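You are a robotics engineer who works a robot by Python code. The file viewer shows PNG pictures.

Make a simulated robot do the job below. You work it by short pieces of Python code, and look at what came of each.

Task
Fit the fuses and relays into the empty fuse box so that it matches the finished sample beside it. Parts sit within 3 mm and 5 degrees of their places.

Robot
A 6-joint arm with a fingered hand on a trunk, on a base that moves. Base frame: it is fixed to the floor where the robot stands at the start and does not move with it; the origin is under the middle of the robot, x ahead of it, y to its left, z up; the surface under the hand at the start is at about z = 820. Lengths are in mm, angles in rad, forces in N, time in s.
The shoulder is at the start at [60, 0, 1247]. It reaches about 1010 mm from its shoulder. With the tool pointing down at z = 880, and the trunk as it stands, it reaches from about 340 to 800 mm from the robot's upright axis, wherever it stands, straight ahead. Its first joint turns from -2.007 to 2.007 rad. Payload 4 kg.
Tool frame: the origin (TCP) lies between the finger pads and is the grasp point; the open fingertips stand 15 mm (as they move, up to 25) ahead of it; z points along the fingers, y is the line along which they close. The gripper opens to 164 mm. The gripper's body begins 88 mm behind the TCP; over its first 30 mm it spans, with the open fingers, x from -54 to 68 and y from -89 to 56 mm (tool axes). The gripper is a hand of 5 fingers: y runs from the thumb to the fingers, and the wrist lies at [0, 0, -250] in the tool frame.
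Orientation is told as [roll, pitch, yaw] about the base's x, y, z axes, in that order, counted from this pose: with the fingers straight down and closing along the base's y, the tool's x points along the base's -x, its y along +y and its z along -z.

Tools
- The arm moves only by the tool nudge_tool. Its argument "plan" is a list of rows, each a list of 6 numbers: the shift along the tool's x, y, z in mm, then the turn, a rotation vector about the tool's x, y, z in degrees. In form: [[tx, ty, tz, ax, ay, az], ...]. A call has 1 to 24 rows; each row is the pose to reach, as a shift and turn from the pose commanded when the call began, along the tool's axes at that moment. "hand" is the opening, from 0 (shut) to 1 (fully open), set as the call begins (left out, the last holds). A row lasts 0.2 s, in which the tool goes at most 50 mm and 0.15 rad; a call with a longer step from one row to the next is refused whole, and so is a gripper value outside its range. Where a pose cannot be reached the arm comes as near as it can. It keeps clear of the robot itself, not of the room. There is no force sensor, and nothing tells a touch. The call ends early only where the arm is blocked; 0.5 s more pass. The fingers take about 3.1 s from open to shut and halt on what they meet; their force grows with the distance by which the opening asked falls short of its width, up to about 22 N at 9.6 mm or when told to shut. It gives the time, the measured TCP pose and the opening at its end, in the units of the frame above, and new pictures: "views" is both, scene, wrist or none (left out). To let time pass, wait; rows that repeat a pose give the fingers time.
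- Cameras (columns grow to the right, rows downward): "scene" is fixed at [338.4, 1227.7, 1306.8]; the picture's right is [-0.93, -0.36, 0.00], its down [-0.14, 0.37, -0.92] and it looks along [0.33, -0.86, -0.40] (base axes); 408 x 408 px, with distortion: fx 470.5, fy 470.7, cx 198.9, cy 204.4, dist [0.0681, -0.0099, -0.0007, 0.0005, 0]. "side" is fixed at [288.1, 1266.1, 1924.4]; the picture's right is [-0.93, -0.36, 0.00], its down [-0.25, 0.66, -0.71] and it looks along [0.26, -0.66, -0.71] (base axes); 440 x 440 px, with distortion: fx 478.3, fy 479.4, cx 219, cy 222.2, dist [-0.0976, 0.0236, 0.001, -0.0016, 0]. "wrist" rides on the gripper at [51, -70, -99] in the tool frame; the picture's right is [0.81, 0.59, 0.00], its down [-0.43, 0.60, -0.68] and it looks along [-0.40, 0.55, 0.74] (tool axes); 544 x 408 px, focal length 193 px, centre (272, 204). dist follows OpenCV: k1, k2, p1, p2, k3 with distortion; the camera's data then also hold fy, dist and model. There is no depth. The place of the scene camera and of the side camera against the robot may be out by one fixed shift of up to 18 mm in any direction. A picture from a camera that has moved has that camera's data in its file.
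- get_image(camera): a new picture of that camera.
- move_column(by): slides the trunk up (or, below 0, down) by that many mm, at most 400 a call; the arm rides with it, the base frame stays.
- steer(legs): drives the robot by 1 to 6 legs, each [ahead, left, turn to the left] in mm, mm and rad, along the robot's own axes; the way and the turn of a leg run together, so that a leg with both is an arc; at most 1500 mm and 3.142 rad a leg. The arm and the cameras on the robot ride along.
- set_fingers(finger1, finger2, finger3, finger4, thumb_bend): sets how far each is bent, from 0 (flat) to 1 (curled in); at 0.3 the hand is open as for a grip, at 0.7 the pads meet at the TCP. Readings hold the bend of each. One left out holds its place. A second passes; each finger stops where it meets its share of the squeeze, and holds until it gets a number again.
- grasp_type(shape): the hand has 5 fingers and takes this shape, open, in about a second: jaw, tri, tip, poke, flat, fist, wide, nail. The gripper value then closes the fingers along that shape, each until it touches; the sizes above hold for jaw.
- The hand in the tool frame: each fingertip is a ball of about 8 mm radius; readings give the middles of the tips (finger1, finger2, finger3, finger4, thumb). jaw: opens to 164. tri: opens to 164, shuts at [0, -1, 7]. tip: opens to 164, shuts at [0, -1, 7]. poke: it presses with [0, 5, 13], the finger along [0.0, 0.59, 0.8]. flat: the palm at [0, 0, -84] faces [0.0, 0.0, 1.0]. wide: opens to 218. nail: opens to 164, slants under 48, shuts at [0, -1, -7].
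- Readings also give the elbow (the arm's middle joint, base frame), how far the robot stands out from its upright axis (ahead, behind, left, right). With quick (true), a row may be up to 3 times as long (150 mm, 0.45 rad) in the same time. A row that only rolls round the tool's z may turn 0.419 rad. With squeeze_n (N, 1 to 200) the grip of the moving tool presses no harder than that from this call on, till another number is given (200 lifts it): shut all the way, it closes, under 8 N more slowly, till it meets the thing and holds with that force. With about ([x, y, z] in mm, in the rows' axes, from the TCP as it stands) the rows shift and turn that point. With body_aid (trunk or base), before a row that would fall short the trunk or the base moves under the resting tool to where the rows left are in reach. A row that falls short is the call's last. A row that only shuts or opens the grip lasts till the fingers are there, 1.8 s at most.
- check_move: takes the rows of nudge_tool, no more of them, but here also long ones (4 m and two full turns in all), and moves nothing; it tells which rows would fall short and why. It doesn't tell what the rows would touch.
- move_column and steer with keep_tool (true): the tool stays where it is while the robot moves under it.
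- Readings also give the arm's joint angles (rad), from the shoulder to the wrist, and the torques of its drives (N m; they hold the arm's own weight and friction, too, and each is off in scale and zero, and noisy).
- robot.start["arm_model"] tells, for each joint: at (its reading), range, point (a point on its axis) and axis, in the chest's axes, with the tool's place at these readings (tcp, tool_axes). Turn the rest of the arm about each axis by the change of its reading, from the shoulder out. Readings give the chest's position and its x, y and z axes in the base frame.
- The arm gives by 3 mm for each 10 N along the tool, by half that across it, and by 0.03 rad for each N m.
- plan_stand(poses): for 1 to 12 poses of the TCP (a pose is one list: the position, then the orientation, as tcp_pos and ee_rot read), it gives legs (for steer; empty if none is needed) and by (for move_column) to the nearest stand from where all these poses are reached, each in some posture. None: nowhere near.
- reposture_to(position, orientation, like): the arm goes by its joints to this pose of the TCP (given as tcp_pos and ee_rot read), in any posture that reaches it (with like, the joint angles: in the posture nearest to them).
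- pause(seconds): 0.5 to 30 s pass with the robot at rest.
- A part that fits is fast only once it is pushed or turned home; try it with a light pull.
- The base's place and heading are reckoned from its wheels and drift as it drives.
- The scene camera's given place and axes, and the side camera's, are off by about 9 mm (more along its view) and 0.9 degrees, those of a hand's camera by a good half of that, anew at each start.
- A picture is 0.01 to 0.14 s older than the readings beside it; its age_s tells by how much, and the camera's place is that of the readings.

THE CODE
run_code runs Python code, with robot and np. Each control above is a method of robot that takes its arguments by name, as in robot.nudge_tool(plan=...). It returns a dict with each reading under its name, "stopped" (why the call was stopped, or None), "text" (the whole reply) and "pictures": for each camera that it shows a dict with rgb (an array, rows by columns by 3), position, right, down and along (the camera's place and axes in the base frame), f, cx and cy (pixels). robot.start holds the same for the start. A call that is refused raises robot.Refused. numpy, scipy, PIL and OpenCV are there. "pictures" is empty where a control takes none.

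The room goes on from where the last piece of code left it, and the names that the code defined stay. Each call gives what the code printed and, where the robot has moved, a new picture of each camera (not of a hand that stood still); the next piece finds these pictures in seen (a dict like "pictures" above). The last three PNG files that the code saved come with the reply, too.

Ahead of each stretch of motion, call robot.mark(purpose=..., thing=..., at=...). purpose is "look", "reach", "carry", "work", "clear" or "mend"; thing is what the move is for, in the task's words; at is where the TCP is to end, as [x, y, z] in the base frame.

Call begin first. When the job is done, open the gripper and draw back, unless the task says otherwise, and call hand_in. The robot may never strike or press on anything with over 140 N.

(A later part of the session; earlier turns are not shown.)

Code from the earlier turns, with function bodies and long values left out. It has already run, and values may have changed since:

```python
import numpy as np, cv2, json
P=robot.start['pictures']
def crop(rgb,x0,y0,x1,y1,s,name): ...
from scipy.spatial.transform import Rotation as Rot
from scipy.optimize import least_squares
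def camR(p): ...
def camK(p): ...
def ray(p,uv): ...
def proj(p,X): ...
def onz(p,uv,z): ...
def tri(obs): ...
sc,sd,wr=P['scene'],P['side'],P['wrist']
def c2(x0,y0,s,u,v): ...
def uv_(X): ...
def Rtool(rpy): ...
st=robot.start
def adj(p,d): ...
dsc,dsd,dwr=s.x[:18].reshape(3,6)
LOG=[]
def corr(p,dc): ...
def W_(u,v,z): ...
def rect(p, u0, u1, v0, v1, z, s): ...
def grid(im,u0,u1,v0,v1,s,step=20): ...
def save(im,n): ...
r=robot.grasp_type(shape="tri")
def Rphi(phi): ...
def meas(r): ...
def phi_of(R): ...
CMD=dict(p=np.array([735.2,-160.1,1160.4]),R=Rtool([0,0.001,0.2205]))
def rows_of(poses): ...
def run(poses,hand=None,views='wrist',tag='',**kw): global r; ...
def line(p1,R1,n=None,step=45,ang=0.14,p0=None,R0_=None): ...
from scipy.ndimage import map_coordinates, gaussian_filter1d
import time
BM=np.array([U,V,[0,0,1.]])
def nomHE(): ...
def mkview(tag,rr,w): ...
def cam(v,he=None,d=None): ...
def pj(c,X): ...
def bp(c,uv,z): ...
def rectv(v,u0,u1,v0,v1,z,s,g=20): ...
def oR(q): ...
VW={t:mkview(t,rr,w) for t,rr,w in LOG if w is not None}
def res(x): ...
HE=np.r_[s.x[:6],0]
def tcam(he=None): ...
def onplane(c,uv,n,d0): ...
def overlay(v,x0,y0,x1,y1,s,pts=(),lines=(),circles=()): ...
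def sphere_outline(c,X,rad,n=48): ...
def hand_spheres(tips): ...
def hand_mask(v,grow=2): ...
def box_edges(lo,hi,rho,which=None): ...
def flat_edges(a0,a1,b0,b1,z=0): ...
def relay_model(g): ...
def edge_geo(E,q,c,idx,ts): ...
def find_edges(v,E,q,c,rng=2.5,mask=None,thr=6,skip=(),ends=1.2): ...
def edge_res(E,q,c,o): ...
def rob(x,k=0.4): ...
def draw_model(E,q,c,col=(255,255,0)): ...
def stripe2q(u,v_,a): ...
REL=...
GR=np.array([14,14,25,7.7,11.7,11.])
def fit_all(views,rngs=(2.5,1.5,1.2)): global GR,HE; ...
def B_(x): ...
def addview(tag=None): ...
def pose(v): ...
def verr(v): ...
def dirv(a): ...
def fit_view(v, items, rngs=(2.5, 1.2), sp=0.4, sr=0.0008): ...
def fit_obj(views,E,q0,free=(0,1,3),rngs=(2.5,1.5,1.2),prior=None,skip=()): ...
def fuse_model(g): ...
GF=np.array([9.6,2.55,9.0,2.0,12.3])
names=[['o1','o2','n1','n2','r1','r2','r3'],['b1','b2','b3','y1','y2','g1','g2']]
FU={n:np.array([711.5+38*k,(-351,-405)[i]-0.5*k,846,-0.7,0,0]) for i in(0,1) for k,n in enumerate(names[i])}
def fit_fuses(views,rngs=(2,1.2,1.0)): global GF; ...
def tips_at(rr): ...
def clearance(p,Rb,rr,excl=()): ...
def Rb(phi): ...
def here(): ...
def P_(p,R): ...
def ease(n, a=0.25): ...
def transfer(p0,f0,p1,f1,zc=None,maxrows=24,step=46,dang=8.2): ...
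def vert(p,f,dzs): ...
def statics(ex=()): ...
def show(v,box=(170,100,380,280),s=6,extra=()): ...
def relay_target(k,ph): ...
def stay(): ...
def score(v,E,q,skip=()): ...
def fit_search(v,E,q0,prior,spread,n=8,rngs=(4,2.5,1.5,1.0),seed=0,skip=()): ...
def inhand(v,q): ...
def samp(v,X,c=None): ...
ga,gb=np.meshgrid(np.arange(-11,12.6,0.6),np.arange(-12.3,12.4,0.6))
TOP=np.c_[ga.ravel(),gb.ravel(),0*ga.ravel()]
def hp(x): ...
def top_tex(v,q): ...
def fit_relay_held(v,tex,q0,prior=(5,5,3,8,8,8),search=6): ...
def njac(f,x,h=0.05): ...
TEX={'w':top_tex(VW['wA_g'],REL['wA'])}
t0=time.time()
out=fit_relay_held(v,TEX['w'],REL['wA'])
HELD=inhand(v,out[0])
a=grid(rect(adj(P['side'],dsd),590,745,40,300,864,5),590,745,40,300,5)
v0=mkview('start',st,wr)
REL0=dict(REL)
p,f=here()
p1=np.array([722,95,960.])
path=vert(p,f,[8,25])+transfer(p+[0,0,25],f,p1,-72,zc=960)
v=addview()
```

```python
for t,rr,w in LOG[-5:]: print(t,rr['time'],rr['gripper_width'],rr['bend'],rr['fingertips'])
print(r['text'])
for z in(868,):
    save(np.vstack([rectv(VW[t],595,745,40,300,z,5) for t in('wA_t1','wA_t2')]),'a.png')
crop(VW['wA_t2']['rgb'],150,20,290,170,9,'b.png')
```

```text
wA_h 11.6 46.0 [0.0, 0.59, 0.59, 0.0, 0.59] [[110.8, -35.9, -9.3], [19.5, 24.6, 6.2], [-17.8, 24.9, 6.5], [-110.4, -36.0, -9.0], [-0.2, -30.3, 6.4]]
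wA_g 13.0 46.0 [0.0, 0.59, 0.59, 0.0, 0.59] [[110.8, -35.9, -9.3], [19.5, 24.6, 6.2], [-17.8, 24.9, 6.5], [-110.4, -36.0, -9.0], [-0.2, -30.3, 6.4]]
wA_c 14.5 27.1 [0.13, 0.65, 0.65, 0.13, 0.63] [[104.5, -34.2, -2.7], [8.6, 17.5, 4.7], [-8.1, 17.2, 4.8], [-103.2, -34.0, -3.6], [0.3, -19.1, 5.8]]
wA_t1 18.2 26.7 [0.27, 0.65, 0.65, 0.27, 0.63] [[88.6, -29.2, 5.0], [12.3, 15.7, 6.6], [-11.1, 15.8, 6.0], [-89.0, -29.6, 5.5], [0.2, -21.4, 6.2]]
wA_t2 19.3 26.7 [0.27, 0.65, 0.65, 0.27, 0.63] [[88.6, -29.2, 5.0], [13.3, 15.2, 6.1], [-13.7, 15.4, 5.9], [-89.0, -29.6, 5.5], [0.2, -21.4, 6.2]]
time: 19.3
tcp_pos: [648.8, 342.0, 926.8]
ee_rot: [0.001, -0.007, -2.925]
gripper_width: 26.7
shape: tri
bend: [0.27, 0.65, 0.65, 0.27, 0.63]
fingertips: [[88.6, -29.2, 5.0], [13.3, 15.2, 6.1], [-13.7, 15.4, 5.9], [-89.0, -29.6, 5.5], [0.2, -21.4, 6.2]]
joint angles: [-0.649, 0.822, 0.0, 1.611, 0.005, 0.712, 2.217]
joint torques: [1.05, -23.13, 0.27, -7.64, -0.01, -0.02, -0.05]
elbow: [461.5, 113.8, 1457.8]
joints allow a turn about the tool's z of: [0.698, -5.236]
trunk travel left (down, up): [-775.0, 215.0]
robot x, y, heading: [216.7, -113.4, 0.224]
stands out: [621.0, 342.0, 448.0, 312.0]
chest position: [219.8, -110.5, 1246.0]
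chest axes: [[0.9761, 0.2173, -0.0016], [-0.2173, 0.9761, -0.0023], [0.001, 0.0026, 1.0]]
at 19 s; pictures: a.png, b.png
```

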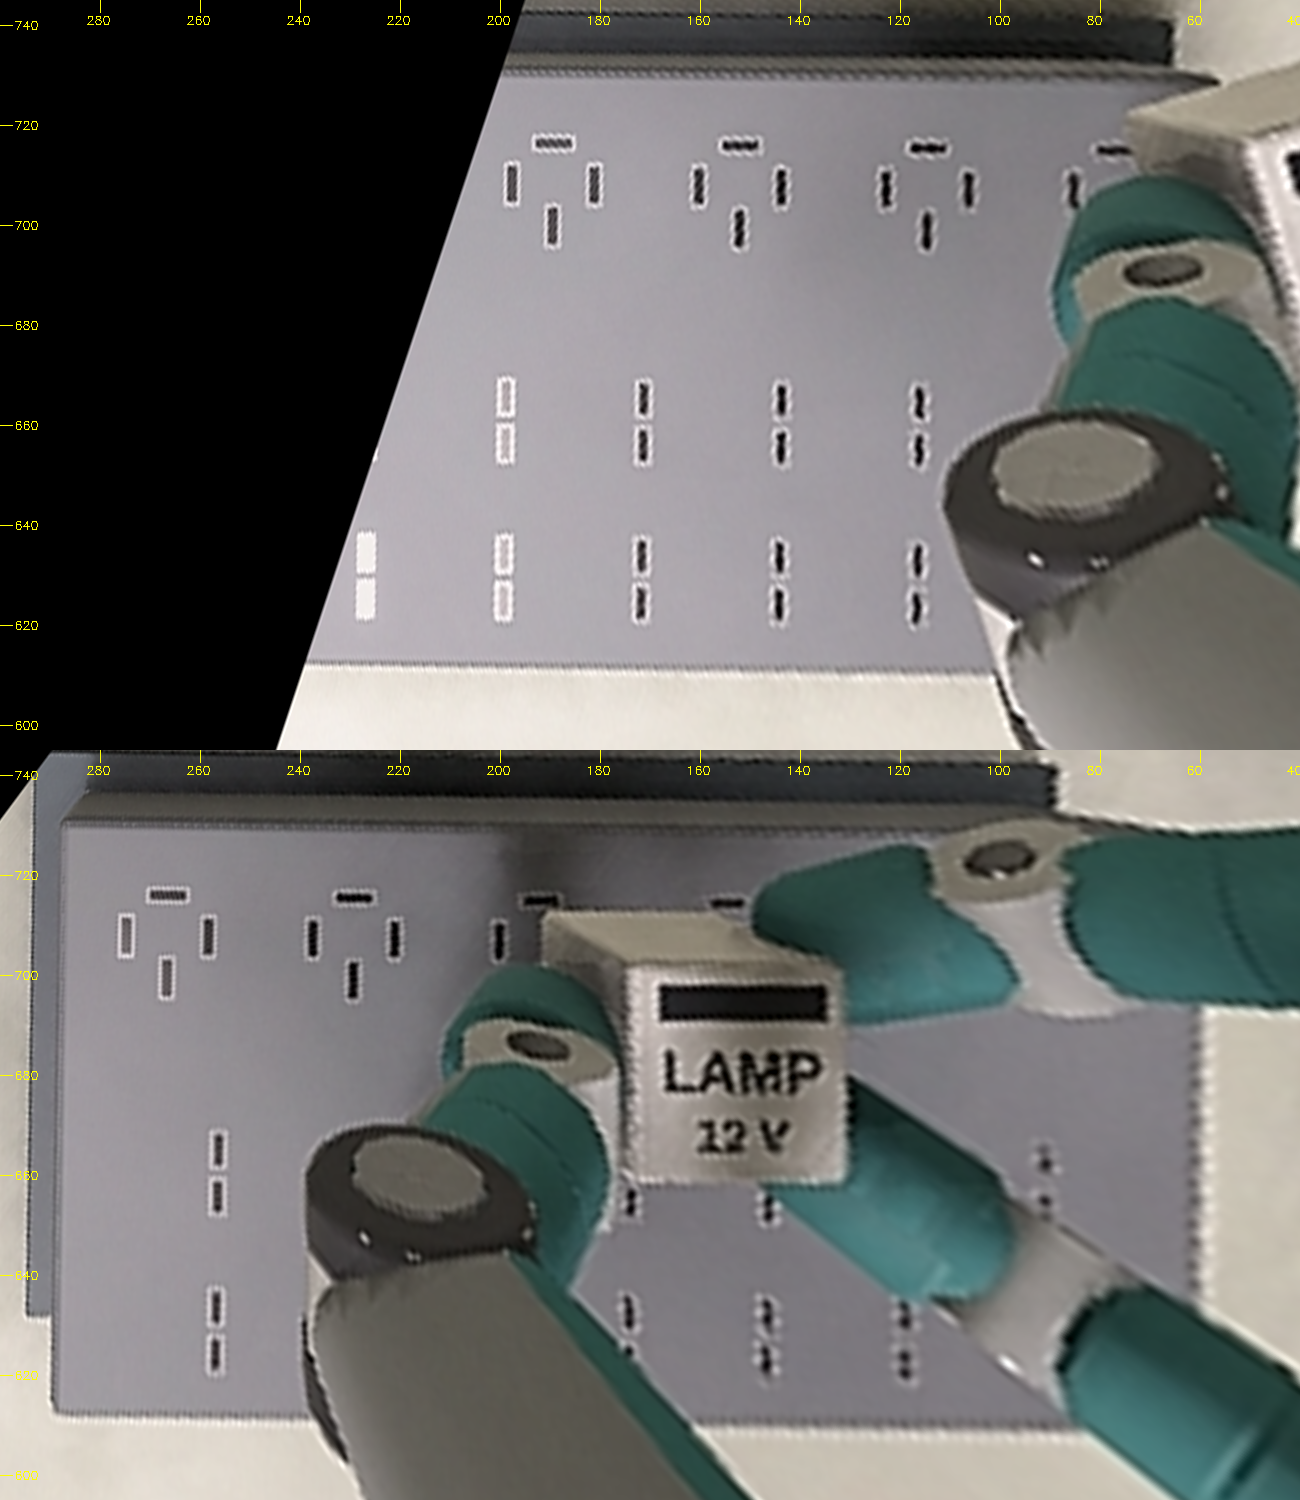

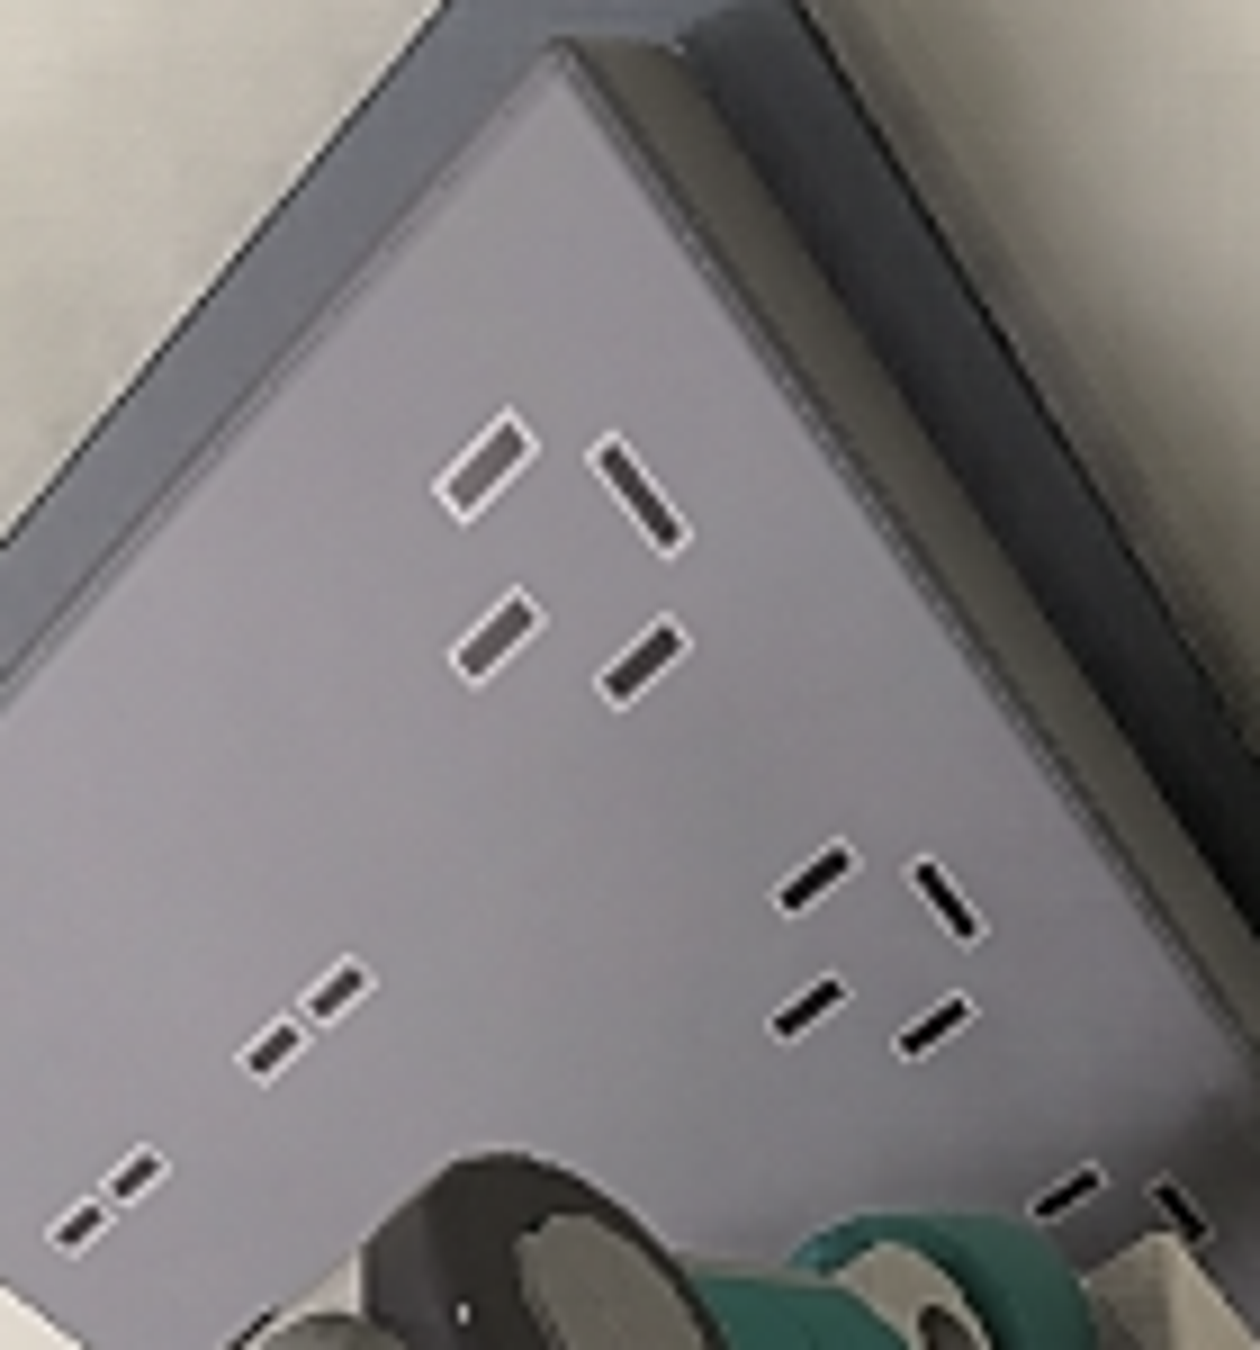

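```python
# box: u,v,z,yaw of the relay row's middle; GB: relay pitch, side pin, rear pin, front pin, fuse pitch, row1, row2, blade, fuse v offset
BX=np.array([707.,172,868,-0.6,0,0]); GB=np.array([37.6,8.3,8.6,8.0,27.7,-47.5,-79,4.6,0.])
def slots(g):
    S=[]
    for i in range(6):
        b=(2.5-i)*g[0]; S+=[(0,b+g[1],0,0),(0,b-g[1],0,0),(g[2],b,0,1),(-g[3],b,0,0)]
    for a in g[5:7]:
        for i in range(7):
            b=(3-i)*g[4]+g[8]; S+=[(a+g[7],b,0,2),(a-g[7],b,0,2)]
    return np.array(S,float)
def slotW(bx,g): return slots(g)[:,:3]@oR(bx).T+bx[:3]
def part_mask(v,items,grow=3):
    m=np.zeros((408,544),np.uint8); c=cam(v)
    for kind,q in items:
        h=(GR[0],GR[1],GR[2]+(11 if kind=='R+' else 0)) if kind[0]=='R' else (GF[0],GF[1],GF[4]+(7 if kind=='F+' else 0))
        C=np.array([[i*h[0],j*h[1],-k*h[2]] for i in(-1,1) for j in(-1,1) for k in(0,1)])@oR(q).T+q[:3]
        if ((C-c[0])@c[1][2]).min()<10: continue
        cv2.fillConvexPoly(m,cv2.convexHull(np.clip(pj(c,C),-3000,3000).round().astype(np.int32)),1)
    return cv2.dilate(m,np.ones((2*grow+1,)*2,np.uint8))>0
def find_slots(v,bx,g,mask,win=1.6):
    c=cam(v); S=slots(g); X=slotW(bx,g); R=oR(bx); out=[]
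    gi=v.setdefault('gray',v['img'].mean(2))
    for i in range(len(S)):
        if (X[i]-c[0])@c[1][2]<30: continue
        ax,ay=(R[:,1],R[:,0]) if S[i,3]==1 else (R[:,0],R[:,1]); hl=3.9 if S[i,3]<2 else 3.3
        u0=pj(c,X[i])[0]; J=np.c_[pj(c,X[i]+ax)[0]-u0,pj(c,X[i]+ay)[0]-u0]; sv=np.linalg.svd(J)[1]
        if sv[1]<0.35 or not(10<u0[0]<533 and 10<u0[1]<397): continue
        Ji=np.linalg.inv(J); u=u0.copy(); ok=True
        yy,xx=np.mgrid[int(u0[1])-16:int(u0[1])+18,int(u0[0])-16:int(u0[0])+18]; yy=np.clip(yy,0,407).ravel(); xx=np.clip(xx,0,543).ravel(); I=gi[yy,xx]
        for it in range(4):
            L=(np.c_[xx,yy]-u)@Ji.T; px_=1/sv[1]
            ins=(np.abs(L[:,0])<hl+(1.0 if S[i,3]==2 else win))&(np.abs(L[:,1])<0.8+max(win,px_*1.2))
            ring=(np.abs(L[:,0])<hl+1)&(np.abs(L[:,1])>2.2+px_*.5)&(np.abs(L[:,1])<4+px_*1.5)
            if mask[yy[ins],xx[ins]].any() or ring.sum()<3 or ins.sum()<3: ok=False;break
            bg=np.median(I[ring]); w=np.maximum(0,bg*0.95-I[ins])
            if w.max()<max(12,0.15*bg): ok=False;break
            u=(np.c_[xx[ins],yy[ins]]*w[:,None]).sum(0)/w.sum()
        if ok: out.append((i,u[0],u[1],min(1,sv[1])))
    return np.array(out).reshape(-1,4)
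def slot_res(c,bx,g,o): return (rob(pj(c,slotW(bx,g)[o[:,0].astype(int)])-o[:,1:3],0.5)*np.sqrt(o[:,3:])).ravel()/0.25
def heldq(v,H=None):
    H=HELD if H is None else H; p,R=pose(v); return R2q(p+R@H[0],R@H[1])
def R2q(p,R):
    z=R[:,2]; rv=np.cross([0,0,1],z); s_=np.linalg.norm(rv); rv=rv/s_*np.arcsin(s_) if s_>1e-9 else rv
    Y=Rot.from_rotvec(rv).as_matrix().T@R; a=np.arctan2(Y[1,0],Y[0,0]); t=Rot.from_euler('z',-a).apply(rv)
    return np.r_[p,np.degrees([a,t[0],t[1]])]
def coarse_box(v,mask,rng=4):
    # shift of the pattern that sits best on dark pixels
    c=cam(v); X=slotW(BX,GB); gi=v['img'].mean(2); d=cv2.GaussianBlur(gi,(0,0),3)-cv2.GaussianBlur(gi,(0,0),0.8); d[mask]=0; d=np.clip(d,-10,30)
    ok=((X-c[0])@c[1][2])>30; best=(-1e9,0,0)
    for a in np.arange(-rng,rng+.1,.5):
        for b in np.arange(-rng,rng+.1,.5):
            u=pj(c,X[ok]+[a,b,0]); best=max(best,(map_coordinates(d,[u[:,1],u[:,0]],order=1).sum(),a,b))
    return np.array([best[1],best[2],0,0,0,0])
SO={}
for t in('tri','wA_t1','wA_t2'):
    v=VW[t]; v['bmask']=v['mask']|(part_mask(v,[('R',heldq(v))]) if t!='tri' else False)
    sh=coarse_box(v,v['bmask'],6); SO[t]=find_slots(v,BX+sh,GB,v['bmask']); print(t,sh,len(SO[t]))
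TRAYV={'tri':dict(REL0,tA=np.array([943.62,-271.46,858.92,-42.07,0,0])),'in1':None,'in2':None,'tA_g':REL0,'wA_h':REL0,'wA_g':REL0}
TRAYV['in1']=TRAYV['in2']=TRAYV['tri']
def global_ba(views,rng=1.2):
    global HE,GR,GF,BX,GB
    E=relay_model(GR); EF=fuse_model(GF); objs={}; O=[]
    for i,t in enumerate(views):
        if t not in TRAYV: continue
        v=VW[t]
        for k,q in TRAYV[t].items():
            if k=='bB' and t in('in1',): continue
            o=find_edges(v,E,q,cam(v),rng,v['mask'])
            if o is not None and len(o['idx'])>5:
                key=(k,round(q[0])//10); objs.setdefault(key,q); O.append((i,key,o))
    keys=list(objs); nv=len(views)
    def un(x): return x[:7],x[7:13],x[13],np.r_[x[14:18],0,0],x[18:27],x[27:27+6*nv].reshape(-1,6),x[27+6*nv:].reshape(-1,3)
    def res(x):
        he,g,z,bx,gb,ds,qs=un(x); E=relay_model(g); cs=[cam(VW[t],he,ds[i]) for i,t in enumerate(views)]
        out=[rob(edge_res(E,np.array([*qs[keys.index(k),:2],z,qs[keys.index(k),2],0,0]),cs[i],o))/0.5 for i,k,o in O]
        out+=[slot_res(cs[i],bx,gb,SO[t]) for i,t in enumerate(views) if t in SO]
        return np.concatenate(out+[he[:2]/5,[(he[2]+2.8)/0.01],he[3:6]/0.008,[he[6]/0.3],(ds[:,:3]/0.55).ravel(),(ds[:,3:]/0.001).ravel()])
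    x0=np.r_[HE,GR,objs[keys[0]][2],BX[:4],GB,np.ravel([VW[t]['d'] for t in views]),np.ravel([objs[k][[0,1,3]] for k in keys])]
    s=least_squares(res,x0,x_scale='jac',max_nfev=10); HE,GR,z,BX,GB,ds,qs=un(s.x)
    sig=np.sqrt(np.diag(np.linalg.pinv(s.jac.T@s.jac)))
    for i,t in enumerate(views): VW[t]['d']=ds[i]
    for D_ in list({id(d):d for d in TRAYV.values()}.values())+[REL]:
        for k,q in D_.items():
            key=(k,round(q[0])//10)
            if key in keys: j=keys.index(key); D_[k]=np.array([*qs[j,:2],z,qs[j,2],0,0])
    print('rms',np.sqrt(2*s.cost/len(s.fun)),'HE',HE[:3],np.degrees(HE[3:6]),HE[6],'sig',sig[:3],np.degrees(sig[3:6])); print('GR',GR,z,'\nBX',BX,sig[14:18],'\nGB',GB,sig[18:27]); print(ds*[1,1,1,57.3,57.3,57.3])
vs=['tri','in1','in2','tA_g','wA_h','wA_g','wA_t1','wA_t2']
t0=time.time(); global_ba(vs)
for t in SO: SO[t]=find_slots(VW[t],BX,GB,VW[t]['bmask']); print(len(SO[t]))
global_ba(vs); print(time.time()-t0)
for t in SO: print(t,np.sqrt(np.mean((slot_res(cam(VW[t]),BX,GB,SO[t])*.25)**2)))
v=VW['wA_t2']; save(overlay(v,130,20,350,260,5,[(q,(255,255,0)) for q in pj(cam(v),slotW(BX,GB))]+[(q[1:3],(255,0,0)) for q in SO['wA_t2']]),'a.png')
```

```text
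tri [ 3.5 -1.   0.   0.   0.   0. ] 0
wA_t1 [ 0.5 -1.   0.   0.   0.   0. ] 21
wA_t2 [-0.5  1.   0.   0.   0.   0. ] 14
rms 0.38646843378788875 HE [-1.46 -3.58 -2.8 ] [ 0.38 -0.02  0.01] -0.15971466865791373 sig [0.69 0.68 0.01] [0.06 0.13 0.13]
GR [13.7  13.74 24.74  6.67 11.13 10.62] 858.9612826205532 
BX [705.37 171.57 863.11  -0.28   0.     0.  ] [0.85 0.78 1.65 0.18] 
GB [ 38.39   8.45   8.38   8.55  28.31 -48.6  -80.85   4.85  -0.04] [0.33 0.09 0.14 0.14 0.25 0.44 0.72 0.09 0.12]
[[-0.03 -0.42  0.1  -0.02 -0.01 -0.01]
 [ 0.85  0.6   0.33  0.   -0.03 -0.02]
 [-0.07 -0.18 -0.2  -0.02 -0.   -0.02]
 [-0.75 -0.22  0.42 -0.01  0.03  0.03]
 [-0.26 -0.57 -0.33  0.02  0.01  0.01]
 [ 0.26  0.79 -0.33  0.03 -0.02  0.01]
 [-0.31  0.15  0.26  0.    0.01 -0.01]
 [ 0.31 -0.15 -0.26  0.   -0.01  0.01]]
0
21
14
rms 0.38626071222556085 HE [-1.48 -3.57 -2.8 ] [ 0.38 -0.02  0.01] -0.17804571792251433 sig [0.69 0.68 0.01] [0.06 0.13 0.13]
GR [13.7  13.74 24.75  6.67 11.13 10.62] 858.9652698991248 
BX [705.36 171.56 863.11  -0.27   0.     0.  ] [0.85 0.78 1.65 0.18] 
GB [ 38.39   8.45   8.38   8.55  28.31 -48.6  -80.86   4.85  -0.04] [0.33 0.09 0.14 0.14 0.25 0.44 0.72 0.09 0.12]
[[-0.03 -0.42  0.09 -0.02 -0.01 -0.01]
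 [ 0.85  0.59  0.34  0.   -0.03 -0.02]
 [-0.07 -0.18 -0.19 -0.02 -0.01 -0.02]
 [-0.74 -0.21  0.42 -0.01  0.03  0.03]
 [-0.27 -0.57 -0.32  0.02  0.01  0.02]
 [ 0.25  0.79 -0.33  0.03 -0.02  0.01]
 [-0.31  0.15  0.26  0.    0.01 -0.01]
 [ 0.31 -0.15 -0.26  0.   -0.01  0.01]]
32.001128911972046
numpy/_core/fromnumeric.py:3860: RuntimeWarning: Mean of empty slice.
  return _methods._mean(a, axis=axis, dtype=dtype,
numpy/_core/_methods.py:144: RuntimeWarning: invalid value encountered in scalar divide
  ret = ret.dtype.type(ret / rcount)
tri nan
wA_t1 0.074902399874462
wA_t2 0.11021696597982923
at 19 s; pictures: a.png
```

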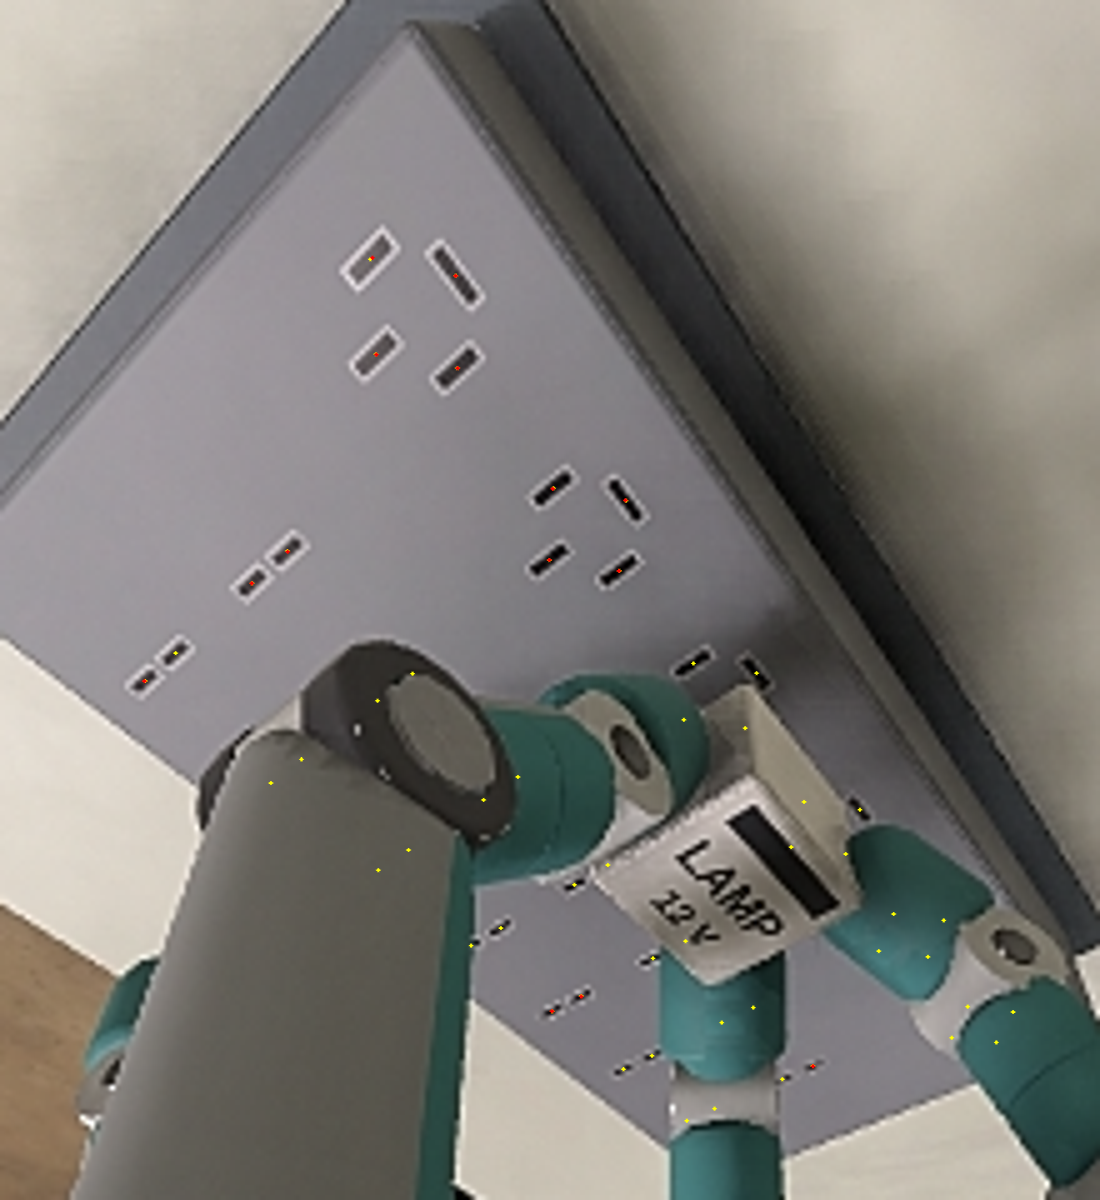

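```python
GB=np.array([38,8.37,8.37,8.37,28,-48,-80,4.78,0.]); del SO['tri']
FP=np.array([712.0,711.1,-350.6,-405.55,848,-0.83])
def fu_from(fp):
    return {n:np.array([fp[i]+38*k,fp[2+i]+np.tan(np.radians(fp[5]))*38*k,fp[4],fp[5],0,0]) for i in(0,1) for k,n in enumerate(names[i])}
def global_ba(views,rng=1.2):
    global HE,GR,GF,BX,FP
    E=relay_model(GR); EF=fuse_model(GF); objs={}; O=[]; OF=[]; F0=fu_from(FP)
    for i,t in enumerate(views):
        if t not in TRAYV: continue
        v=VW[t]
        for k,q in TRAYV[t].items():
            if k=='bB' and t in('in1',): continue
            o=find_edges(v,E,q,cam(v),rng,v['mask'])
            if o is not None and len(o['idx'])>5:
                key=(k,k=='tA' and q[0]>930); objs.setdefault(key,q); O.append((i,key,o))
        mk=v['mask']|part_mask(v,[('R',q) for q in TRAYV[t].values()],2)
        for k,q in F0.items():
            o=find_edges(v,EF,q,cam(v),rng,mk,ends=0.8)
            if o is not None and len(o['idx'])>5: OF.append((i,k,o))
    keys=list(objs); nv=len(views)
    def un(x): return x[:7],x[7:13],x[13],np.r_[x[14:18],0,0],x[18:24],x[24:29],x[29:29+6*nv].reshape(-1,6),x[29+6*nv:].reshape(-1,3)
    def res(x):
        he,g,z,bx,fp,gf,ds,qs=un(x); E=relay_model(g); EF=fuse_model(gf); F=fu_from(fp); cs=[cam(VW[t],he,ds[i]) for i,t in enumerate(views)]
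        out=[rob(edge_res(E,np.array([*qs[keys.index(k),:2],z,qs[keys.index(k),2],0,0]),cs[i],o))/0.45 for i,k,o in O]
        out+=[rob(edge_res(EF,F[k],cs[i],o))/0.45 for i,k,o in OF]
        out+=[slot_res(cs[i],bx,GB,SO[t]) for i,t in enumerate(views) if t in SO]
        return np.concatenate(out+[he[:2]/5,[(he[2]+2.8)/0.01],he[3:6]/0.008,[he[6]/0.3],(ds[:,:3]/0.55).ravel(),(ds[:,3:]/0.001).ravel()])
    x0=np.r_[HE,GR,objs[keys[0]][2],BX[:4],FP,GF,np.ravel([VW[t]['d'] for t in views]),np.ravel([objs[k][[0,1,3]] for k in keys])]
    s=least_squares(res,x0,x_scale='jac',max_nfev=6); HE,GR,z,BX,FP,GF,ds,qs=un(s.x)
    sig=np.sqrt(np.diag(np.linalg.pinv(s.jac.T@s.jac)))
    for i,t in enumerate(views): VW[t]['d']=ds[i]
    for D_ in list({id(d):d for d in TRAYV.values()}.values())+[REL]:
        for k,q in D_.items():
            key=(k,k=='tA' and q[0]>930)
            if key in keys: j=keys.index(key); D_[k]=np.array([*qs[j,:2],z,qs[j,2],0,0])
    for k,q in fu_from(FP).items():
        if k in FU: FU[k]=q
    print('rms',np.sqrt(2*s.cost/len(s.fun)),'HE',HE[:3],np.degrees(HE[3:6]),HE[6],'sig',sig[:3],np.degrees(sig[3:6])); print('GR',GR,z,'\nBX',BX,sig[14:18],'\nFP',FP,GF); print(ds*[1,1,1,57.3,57.3,57.3])
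FP[:4]+=[0,0,0,0]
global_ba(vs,1.8); global_ba(vs)
TEX={'w':top_tex(VW['wA_g'],REL0['wA'])}
for t in('wA_t1','wA_t2'):
    v=VW[t]; out=fit_relay_held(v,TEX['w'],heldq(v),search=2); print(t,out); H=inhand(v,out[0]); print(H[0],np.degrees(Rot.from_matrix(H[1]@np.diag([1,-1,-1])).as_rotvec()))
```

```text
rms 0.5264384578802274 HE [-1.31 -3.44 -2.8 ] [ 0.4  -0.04  0.02] -0.17781790153117652 sig [0.56 0.62 0.01] [0.05 0.12 0.12]
GR [13.7  13.75 24.78  6.69 11.15 10.63] 858.717368757112 
BX [705.98 172.1  864.99  -0.28   0.     0.  ] [0.6  0.61 0.46 0.17] 
FP [ 711.97  711.52 -351.82 -406.78  847.48   -0.36] [ 9.18  2.48  8.85  1.93 12.35]
[[ 0.05 -0.38  0.2  -0.02 -0.02 -0.01]
 [ 0.89  0.56  0.55 -0.02 -0.04 -0.02]
 [-0.01 -0.24 -0.33 -0.   -0.01 -0.03]
 [-0.7  -0.23  0.35  0.02 -0.    0.03]
 [-0.37 -0.54 -0.37  0.01  0.02  0.  ]
 [ 0.13  0.83 -0.4   0.02 -0.02  0.02]
 [-0.25  0.55  0.1   0.01  0.01 -0.02]
 [ 0.25 -0.55 -0.1  -0.   -0.01  0.02]]
rms 0.42370746765458867 HE [-1.28 -3.29 -2.8 ] [ 0.42 -0.06 -0.  ] -0.1776112553666129 sig [0.55 0.62 0.01] [0.05 0.12 0.12]
GR [13.71 13.75 24.78  6.67 11.14 10.64] 858.6823881941825 
BX [706.   172.05 864.98  -0.27   0.     0.  ] [0.59 0.61 0.45 0.17] 
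FP [ 712.04  711.64 -351.95 -406.92  847.43   -0.32] [ 9.26  2.49  8.89  1.89 12.44]
[[ 0.04 -0.38  0.28 -0.02 -0.02 -0.  ]
 [ 0.94  0.54  0.55 -0.02 -0.04 -0.02]
 [ 0.04 -0.19 -0.34 -0.   -0.01 -0.02]
 [-0.7  -0.28  0.24  0.01  0.    0.  ]
 [-0.4  -0.53 -0.34  0.01  0.01  0.01]
 [ 0.09  0.84 -0.38  0.03 -0.01  0.03]
 [-0.26  0.54  0.09  0.01  0.01 -0.02]
 [ 0.26 -0.54 -0.09 -0.01 -0.01  0.02]]
wA_t1 (array([722.4 ,  97.26, 962.27,  16.26,   1.7 ,   1.13]), 0.9858276844024658, 46.974182777654285, array([0.06, 0.21, 0.26, 0.27, 0.41, 0.16]))
[ 0.72 -2.26 -1.55] [ 1.59 -0.76  1.93]
wA_t2 (array([709.99, 194.27, 927.18,  -0.1 ,   1.18,   1.1 ]), 0.960048496723175, 52.00173281899649, array([0.11, 0.18, 0.26, 0.27, 0.33, 0.16]))
[ 1.36 -2.36 -1.46] [ 1.29 -0.75  0.  ]
at 19 s; pictures: none, as the robot has not moved
```

```python
HELD=H
def socket(i): return np.r_[BX[:3]+oR(BX)@[0,(3.5-i)*38,0]+[0,0,GR[2]],BX[3],0,0]       # i = 1..6 from the left
def fslot(row,i): return np.r_[BX[:3]+oR(BX)@[GB[5+row],(4-i)*28,0]+[0,0,GF[4]],BX[3],0,0] # row 0 middle, 1 front; i = 1..7 from the left
def tool_for(q,H=None):
    H=HELD if H is None else H; R=oR(q)@H[1].T; return q[:3]-R@H[0],R
def cmd_for(v,p,R):
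    # command that puts the tool at (p,R), given the offsets seen in view v
    ep,er=verr(v); return B_(p-ep),BM.T@Rot.from_rotvec(-np.radians(er)).as_matrix()@R
def path_for(v,q,dzs): return [cmd_for(v,*tool_for(q+[0,0,d,0,0,0])) for d in dzs]
PLACED={}
def placed_items(): return [(relay_model(GR) if k[0]=='R' else fuse_model(GF),q) for k,q in PLACED.values()]
def fit_boxview(v,held=None,coarse=True,sp=0.7):
    items=[(k,q) for k,q in PLACED.values()]+([held] if held else [])
    v['bmask']=v['mask']|part_mask(v,items,2)
    if coarse: v['d'][:3]-=coarse_box(v,v['bmask'],2)[:3]
    for it in range(2):
        o=find_slots(v,BX,GB,v['bmask'])
        f=lambda d:np.r_[slot_res(cam(v,None,d),BX,GB,o),d[:3]/sp,d[3:]/0.001]
        s=least_squares(f,v['d'],x_scale='jac'); v['d']=s.x
    SO[v['tag']]=o; sig=np.sqrt(np.diag(np.linalg.pinv(s.jac.T@s.jac)))
    print(' box: n',len(o),'rms %.2f'%np.sqrt(np.mean((s.fun[:-6]*.25)**2)),'d',v['d'][:3],'sig',sig[:3],'err',*verr(v))
def look_relay(tex,S,search=2):
    global HELD
    v=addview(); fit_boxview(v,('R',heldq(v)))
    q,ncc,sc_,sig=fit_relay_held(v,tex,heldq(v),search=search); HELD=inhand(v,q)
    tip=q[:3]+oR(q)@[0,0,-GR[2]-11]
    print(' part-socket',q-S,'pins',(tip-S[:3])[:2],'ncc %.3f'%ncc,'in hand',HELD[0],'tips',r['fingertips'])
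    save(overlay(v,170,70,370,270,6,[(x,(255,0,0)) for x in pj(cam(v),slotW(BX,GB))],draw_model(relay_model(GR),q,cam(v))),'a.png')
    return v,q
S=socket(3); print(S)
robot.mark(purpose="carry",thing="white relay",at=[float(x) for x in B_(tool_for(S)[0])])
run(path_for(v,S,[27,19,15,14]),tag='wA_p')
v,q=look_relay(TEX['w'],S)
```

```text
[706.09 191.04 889.77  -0.27   0.     0.  ]
wA_p t 20.3 stop None uvz [705.26 187.37 903.1 ] err [-0.66 -2.59  1.99] rot [-0.08  0.13 -0.03] w 26.7
 box: n 15 rms 0.22 d [-0.56  0.24 -0.07] sig [0.11 0.06 0.21] err [-1.24 -1.64  1.47] [-0.12  0.11  0.04]
 part-socket [-0.12 -0.4  14.25  0.32 -0.48 -0.6 ] pins [ 0.25 -0.7 ] ncc 0.953 in hand [ 1.31 -2.3  -1.46] tips [[88.6, -29.2, 5.0], [13.3, 15.2, 6.1], [-13.7, 15.4, 5.9], [-89.0, -29.6, 5.5], [0.2, -21.4, 6.2]]
at 20 s; pictures: scene, wrist, side, a.png
```

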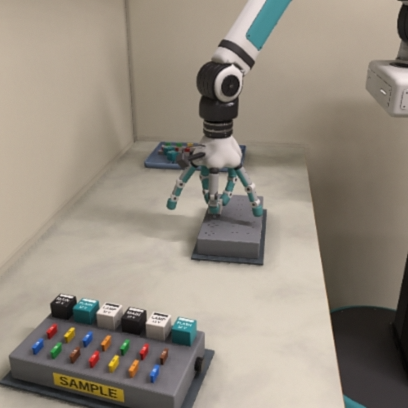

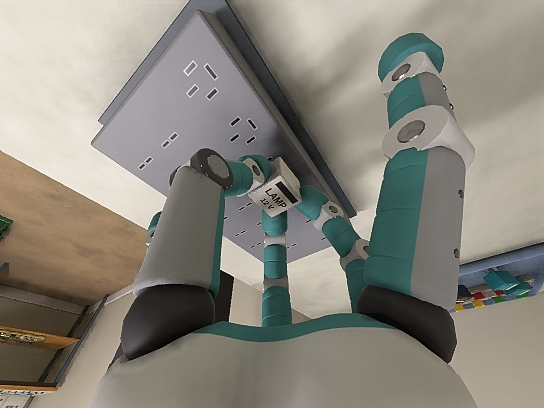

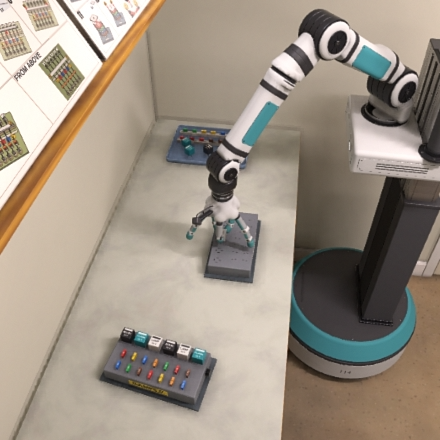

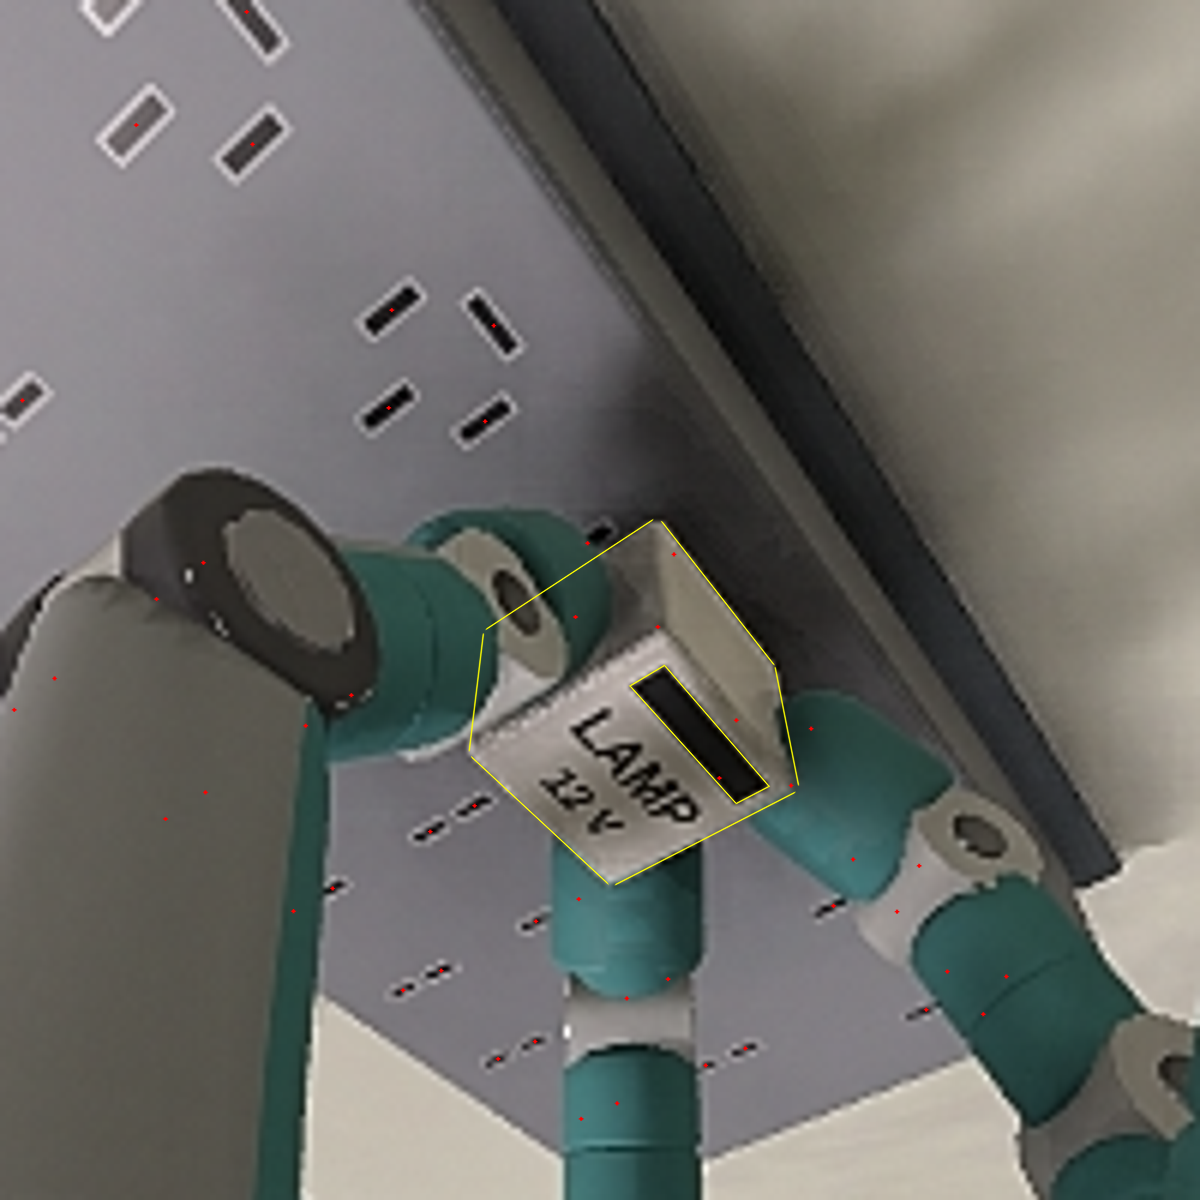

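```python
def avgH(Hs): return np.mean([h[0] for h in Hs],0),Rot.from_matrix([h[1] for h in Hs]).mean().as_matrix()
HELD=avgH([H,HELD]); H1=HELD
run(path_for(v,S,[13,11,9,7,6]),tag='wA_i1')
v,q=look_relay(TEX['w'],S); print(r['joint torques'],LOG[-2][1]['joint torques'])
```

```text
wA_i1 t 21.6 stop None uvz [705.58 188.83 896.3 ] err [-0.42 -1.51  3.44] rot [-0.04 -0.01  0.03] w 26.3
 box: n 12 rms 0.28 d [-0.31  0.18 -0.12] sig [0.13 0.06 0.22] err [-0.83 -1.12  3.13] [-0.04  0.02  0.03]
 part-socket [ 0.37  0.28  7.78 -0.06  0.53  0.05] pins [0.34 0.61] ncc 0.952 in hand [ 1.3  -2.09 -1.58] tips [[88.6, -29.2, 5.0], [13.2, 15.6, 6.5], [-13.7, 15.4, 5.9], [-89.0, -29.6, 5.5], [0.2, -21.4, 6.2]]
[0.4, -19.5, 0.26, -5.68, -0.18, -0.07, 0.0] [0.47, -22.4, 0.35, -7.41, -0.1, -0.06, -0.06]
at 22 s; pictures: scene, wrist, side, a.png
```

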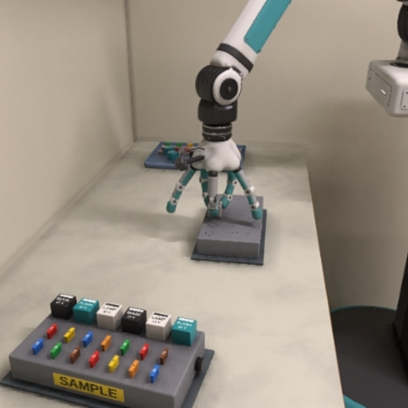

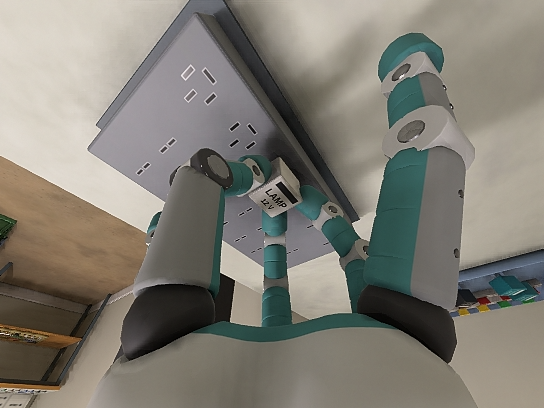

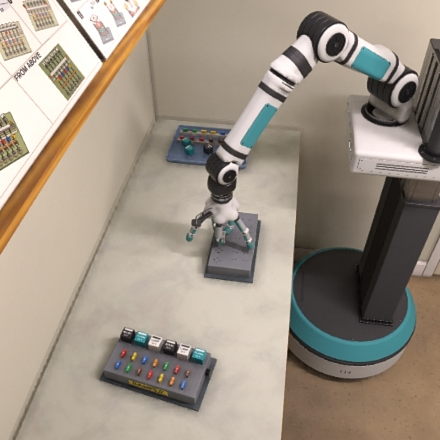

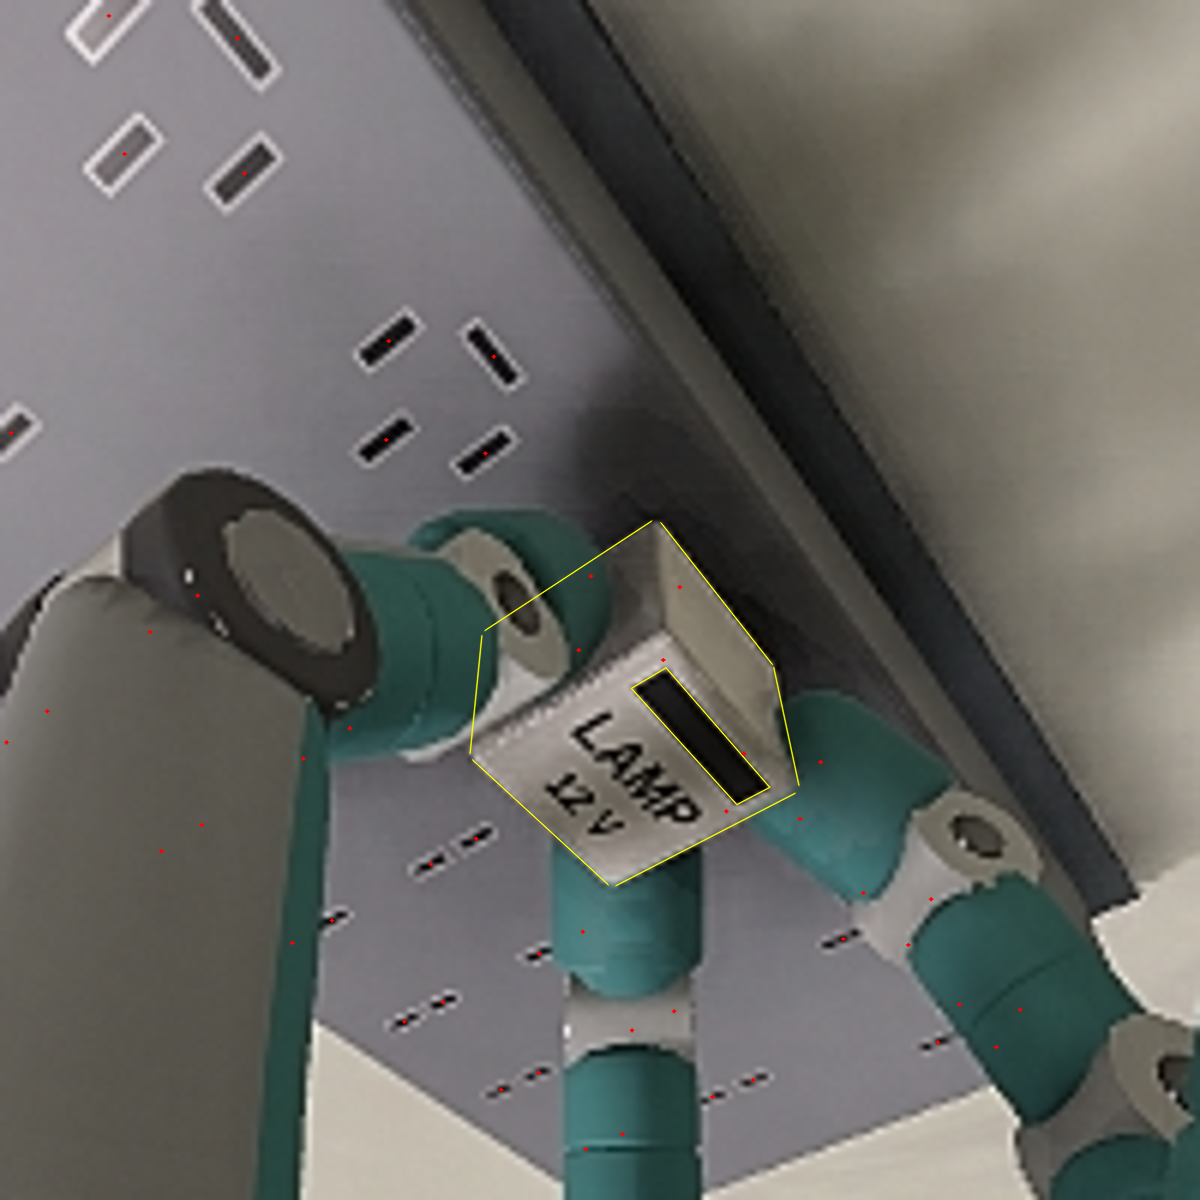

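```python
def down(dzs): return [(CMD['p']+[0,0,-d],CMD['R']) for d in dzs]
robot.mark(purpose="work",thing="white relay",at=[float(x) for x in B_(tool_for(S)[0])])
run(down([2,4,6]),tag='wA_i2')
v,q=look_relay(TEX['w'],S); print(r['joint torques'])
```

```text
wA_i2 t 22.6 stop None uvz [706.21 189.82 892.7 ] err [ 0.21 -0.52  5.84] rot [-0.04 -0.01  0.03] w 27.2
 box: n 12 rms 0.11 d [-0.38  0.24  0.1 ] sig [0.12 0.06 0.2 ] err [-0.3  -0.84  5.89] [-0.1  -0.01  0.05]
 part-socket [ 0.88  0.29  4.94 -0.15  0.49  0.77] pins [0.4 0.6] ncc 0.952 in hand [ 1.28 -1.81 -1.97] tips [[88.6, -29.2, 5.0], [13.2, 15.6, 6.5], [-13.7, 15.4, 5.9], [-89.0, -29.6, 5.5], [-0.2, -20.1, 5.9]]
[0.67, -16.63, 0.32, -5.71, -0.08, -0.56, -0.03]
at 23 s; pictures: scene, wrist, side, a.png
```

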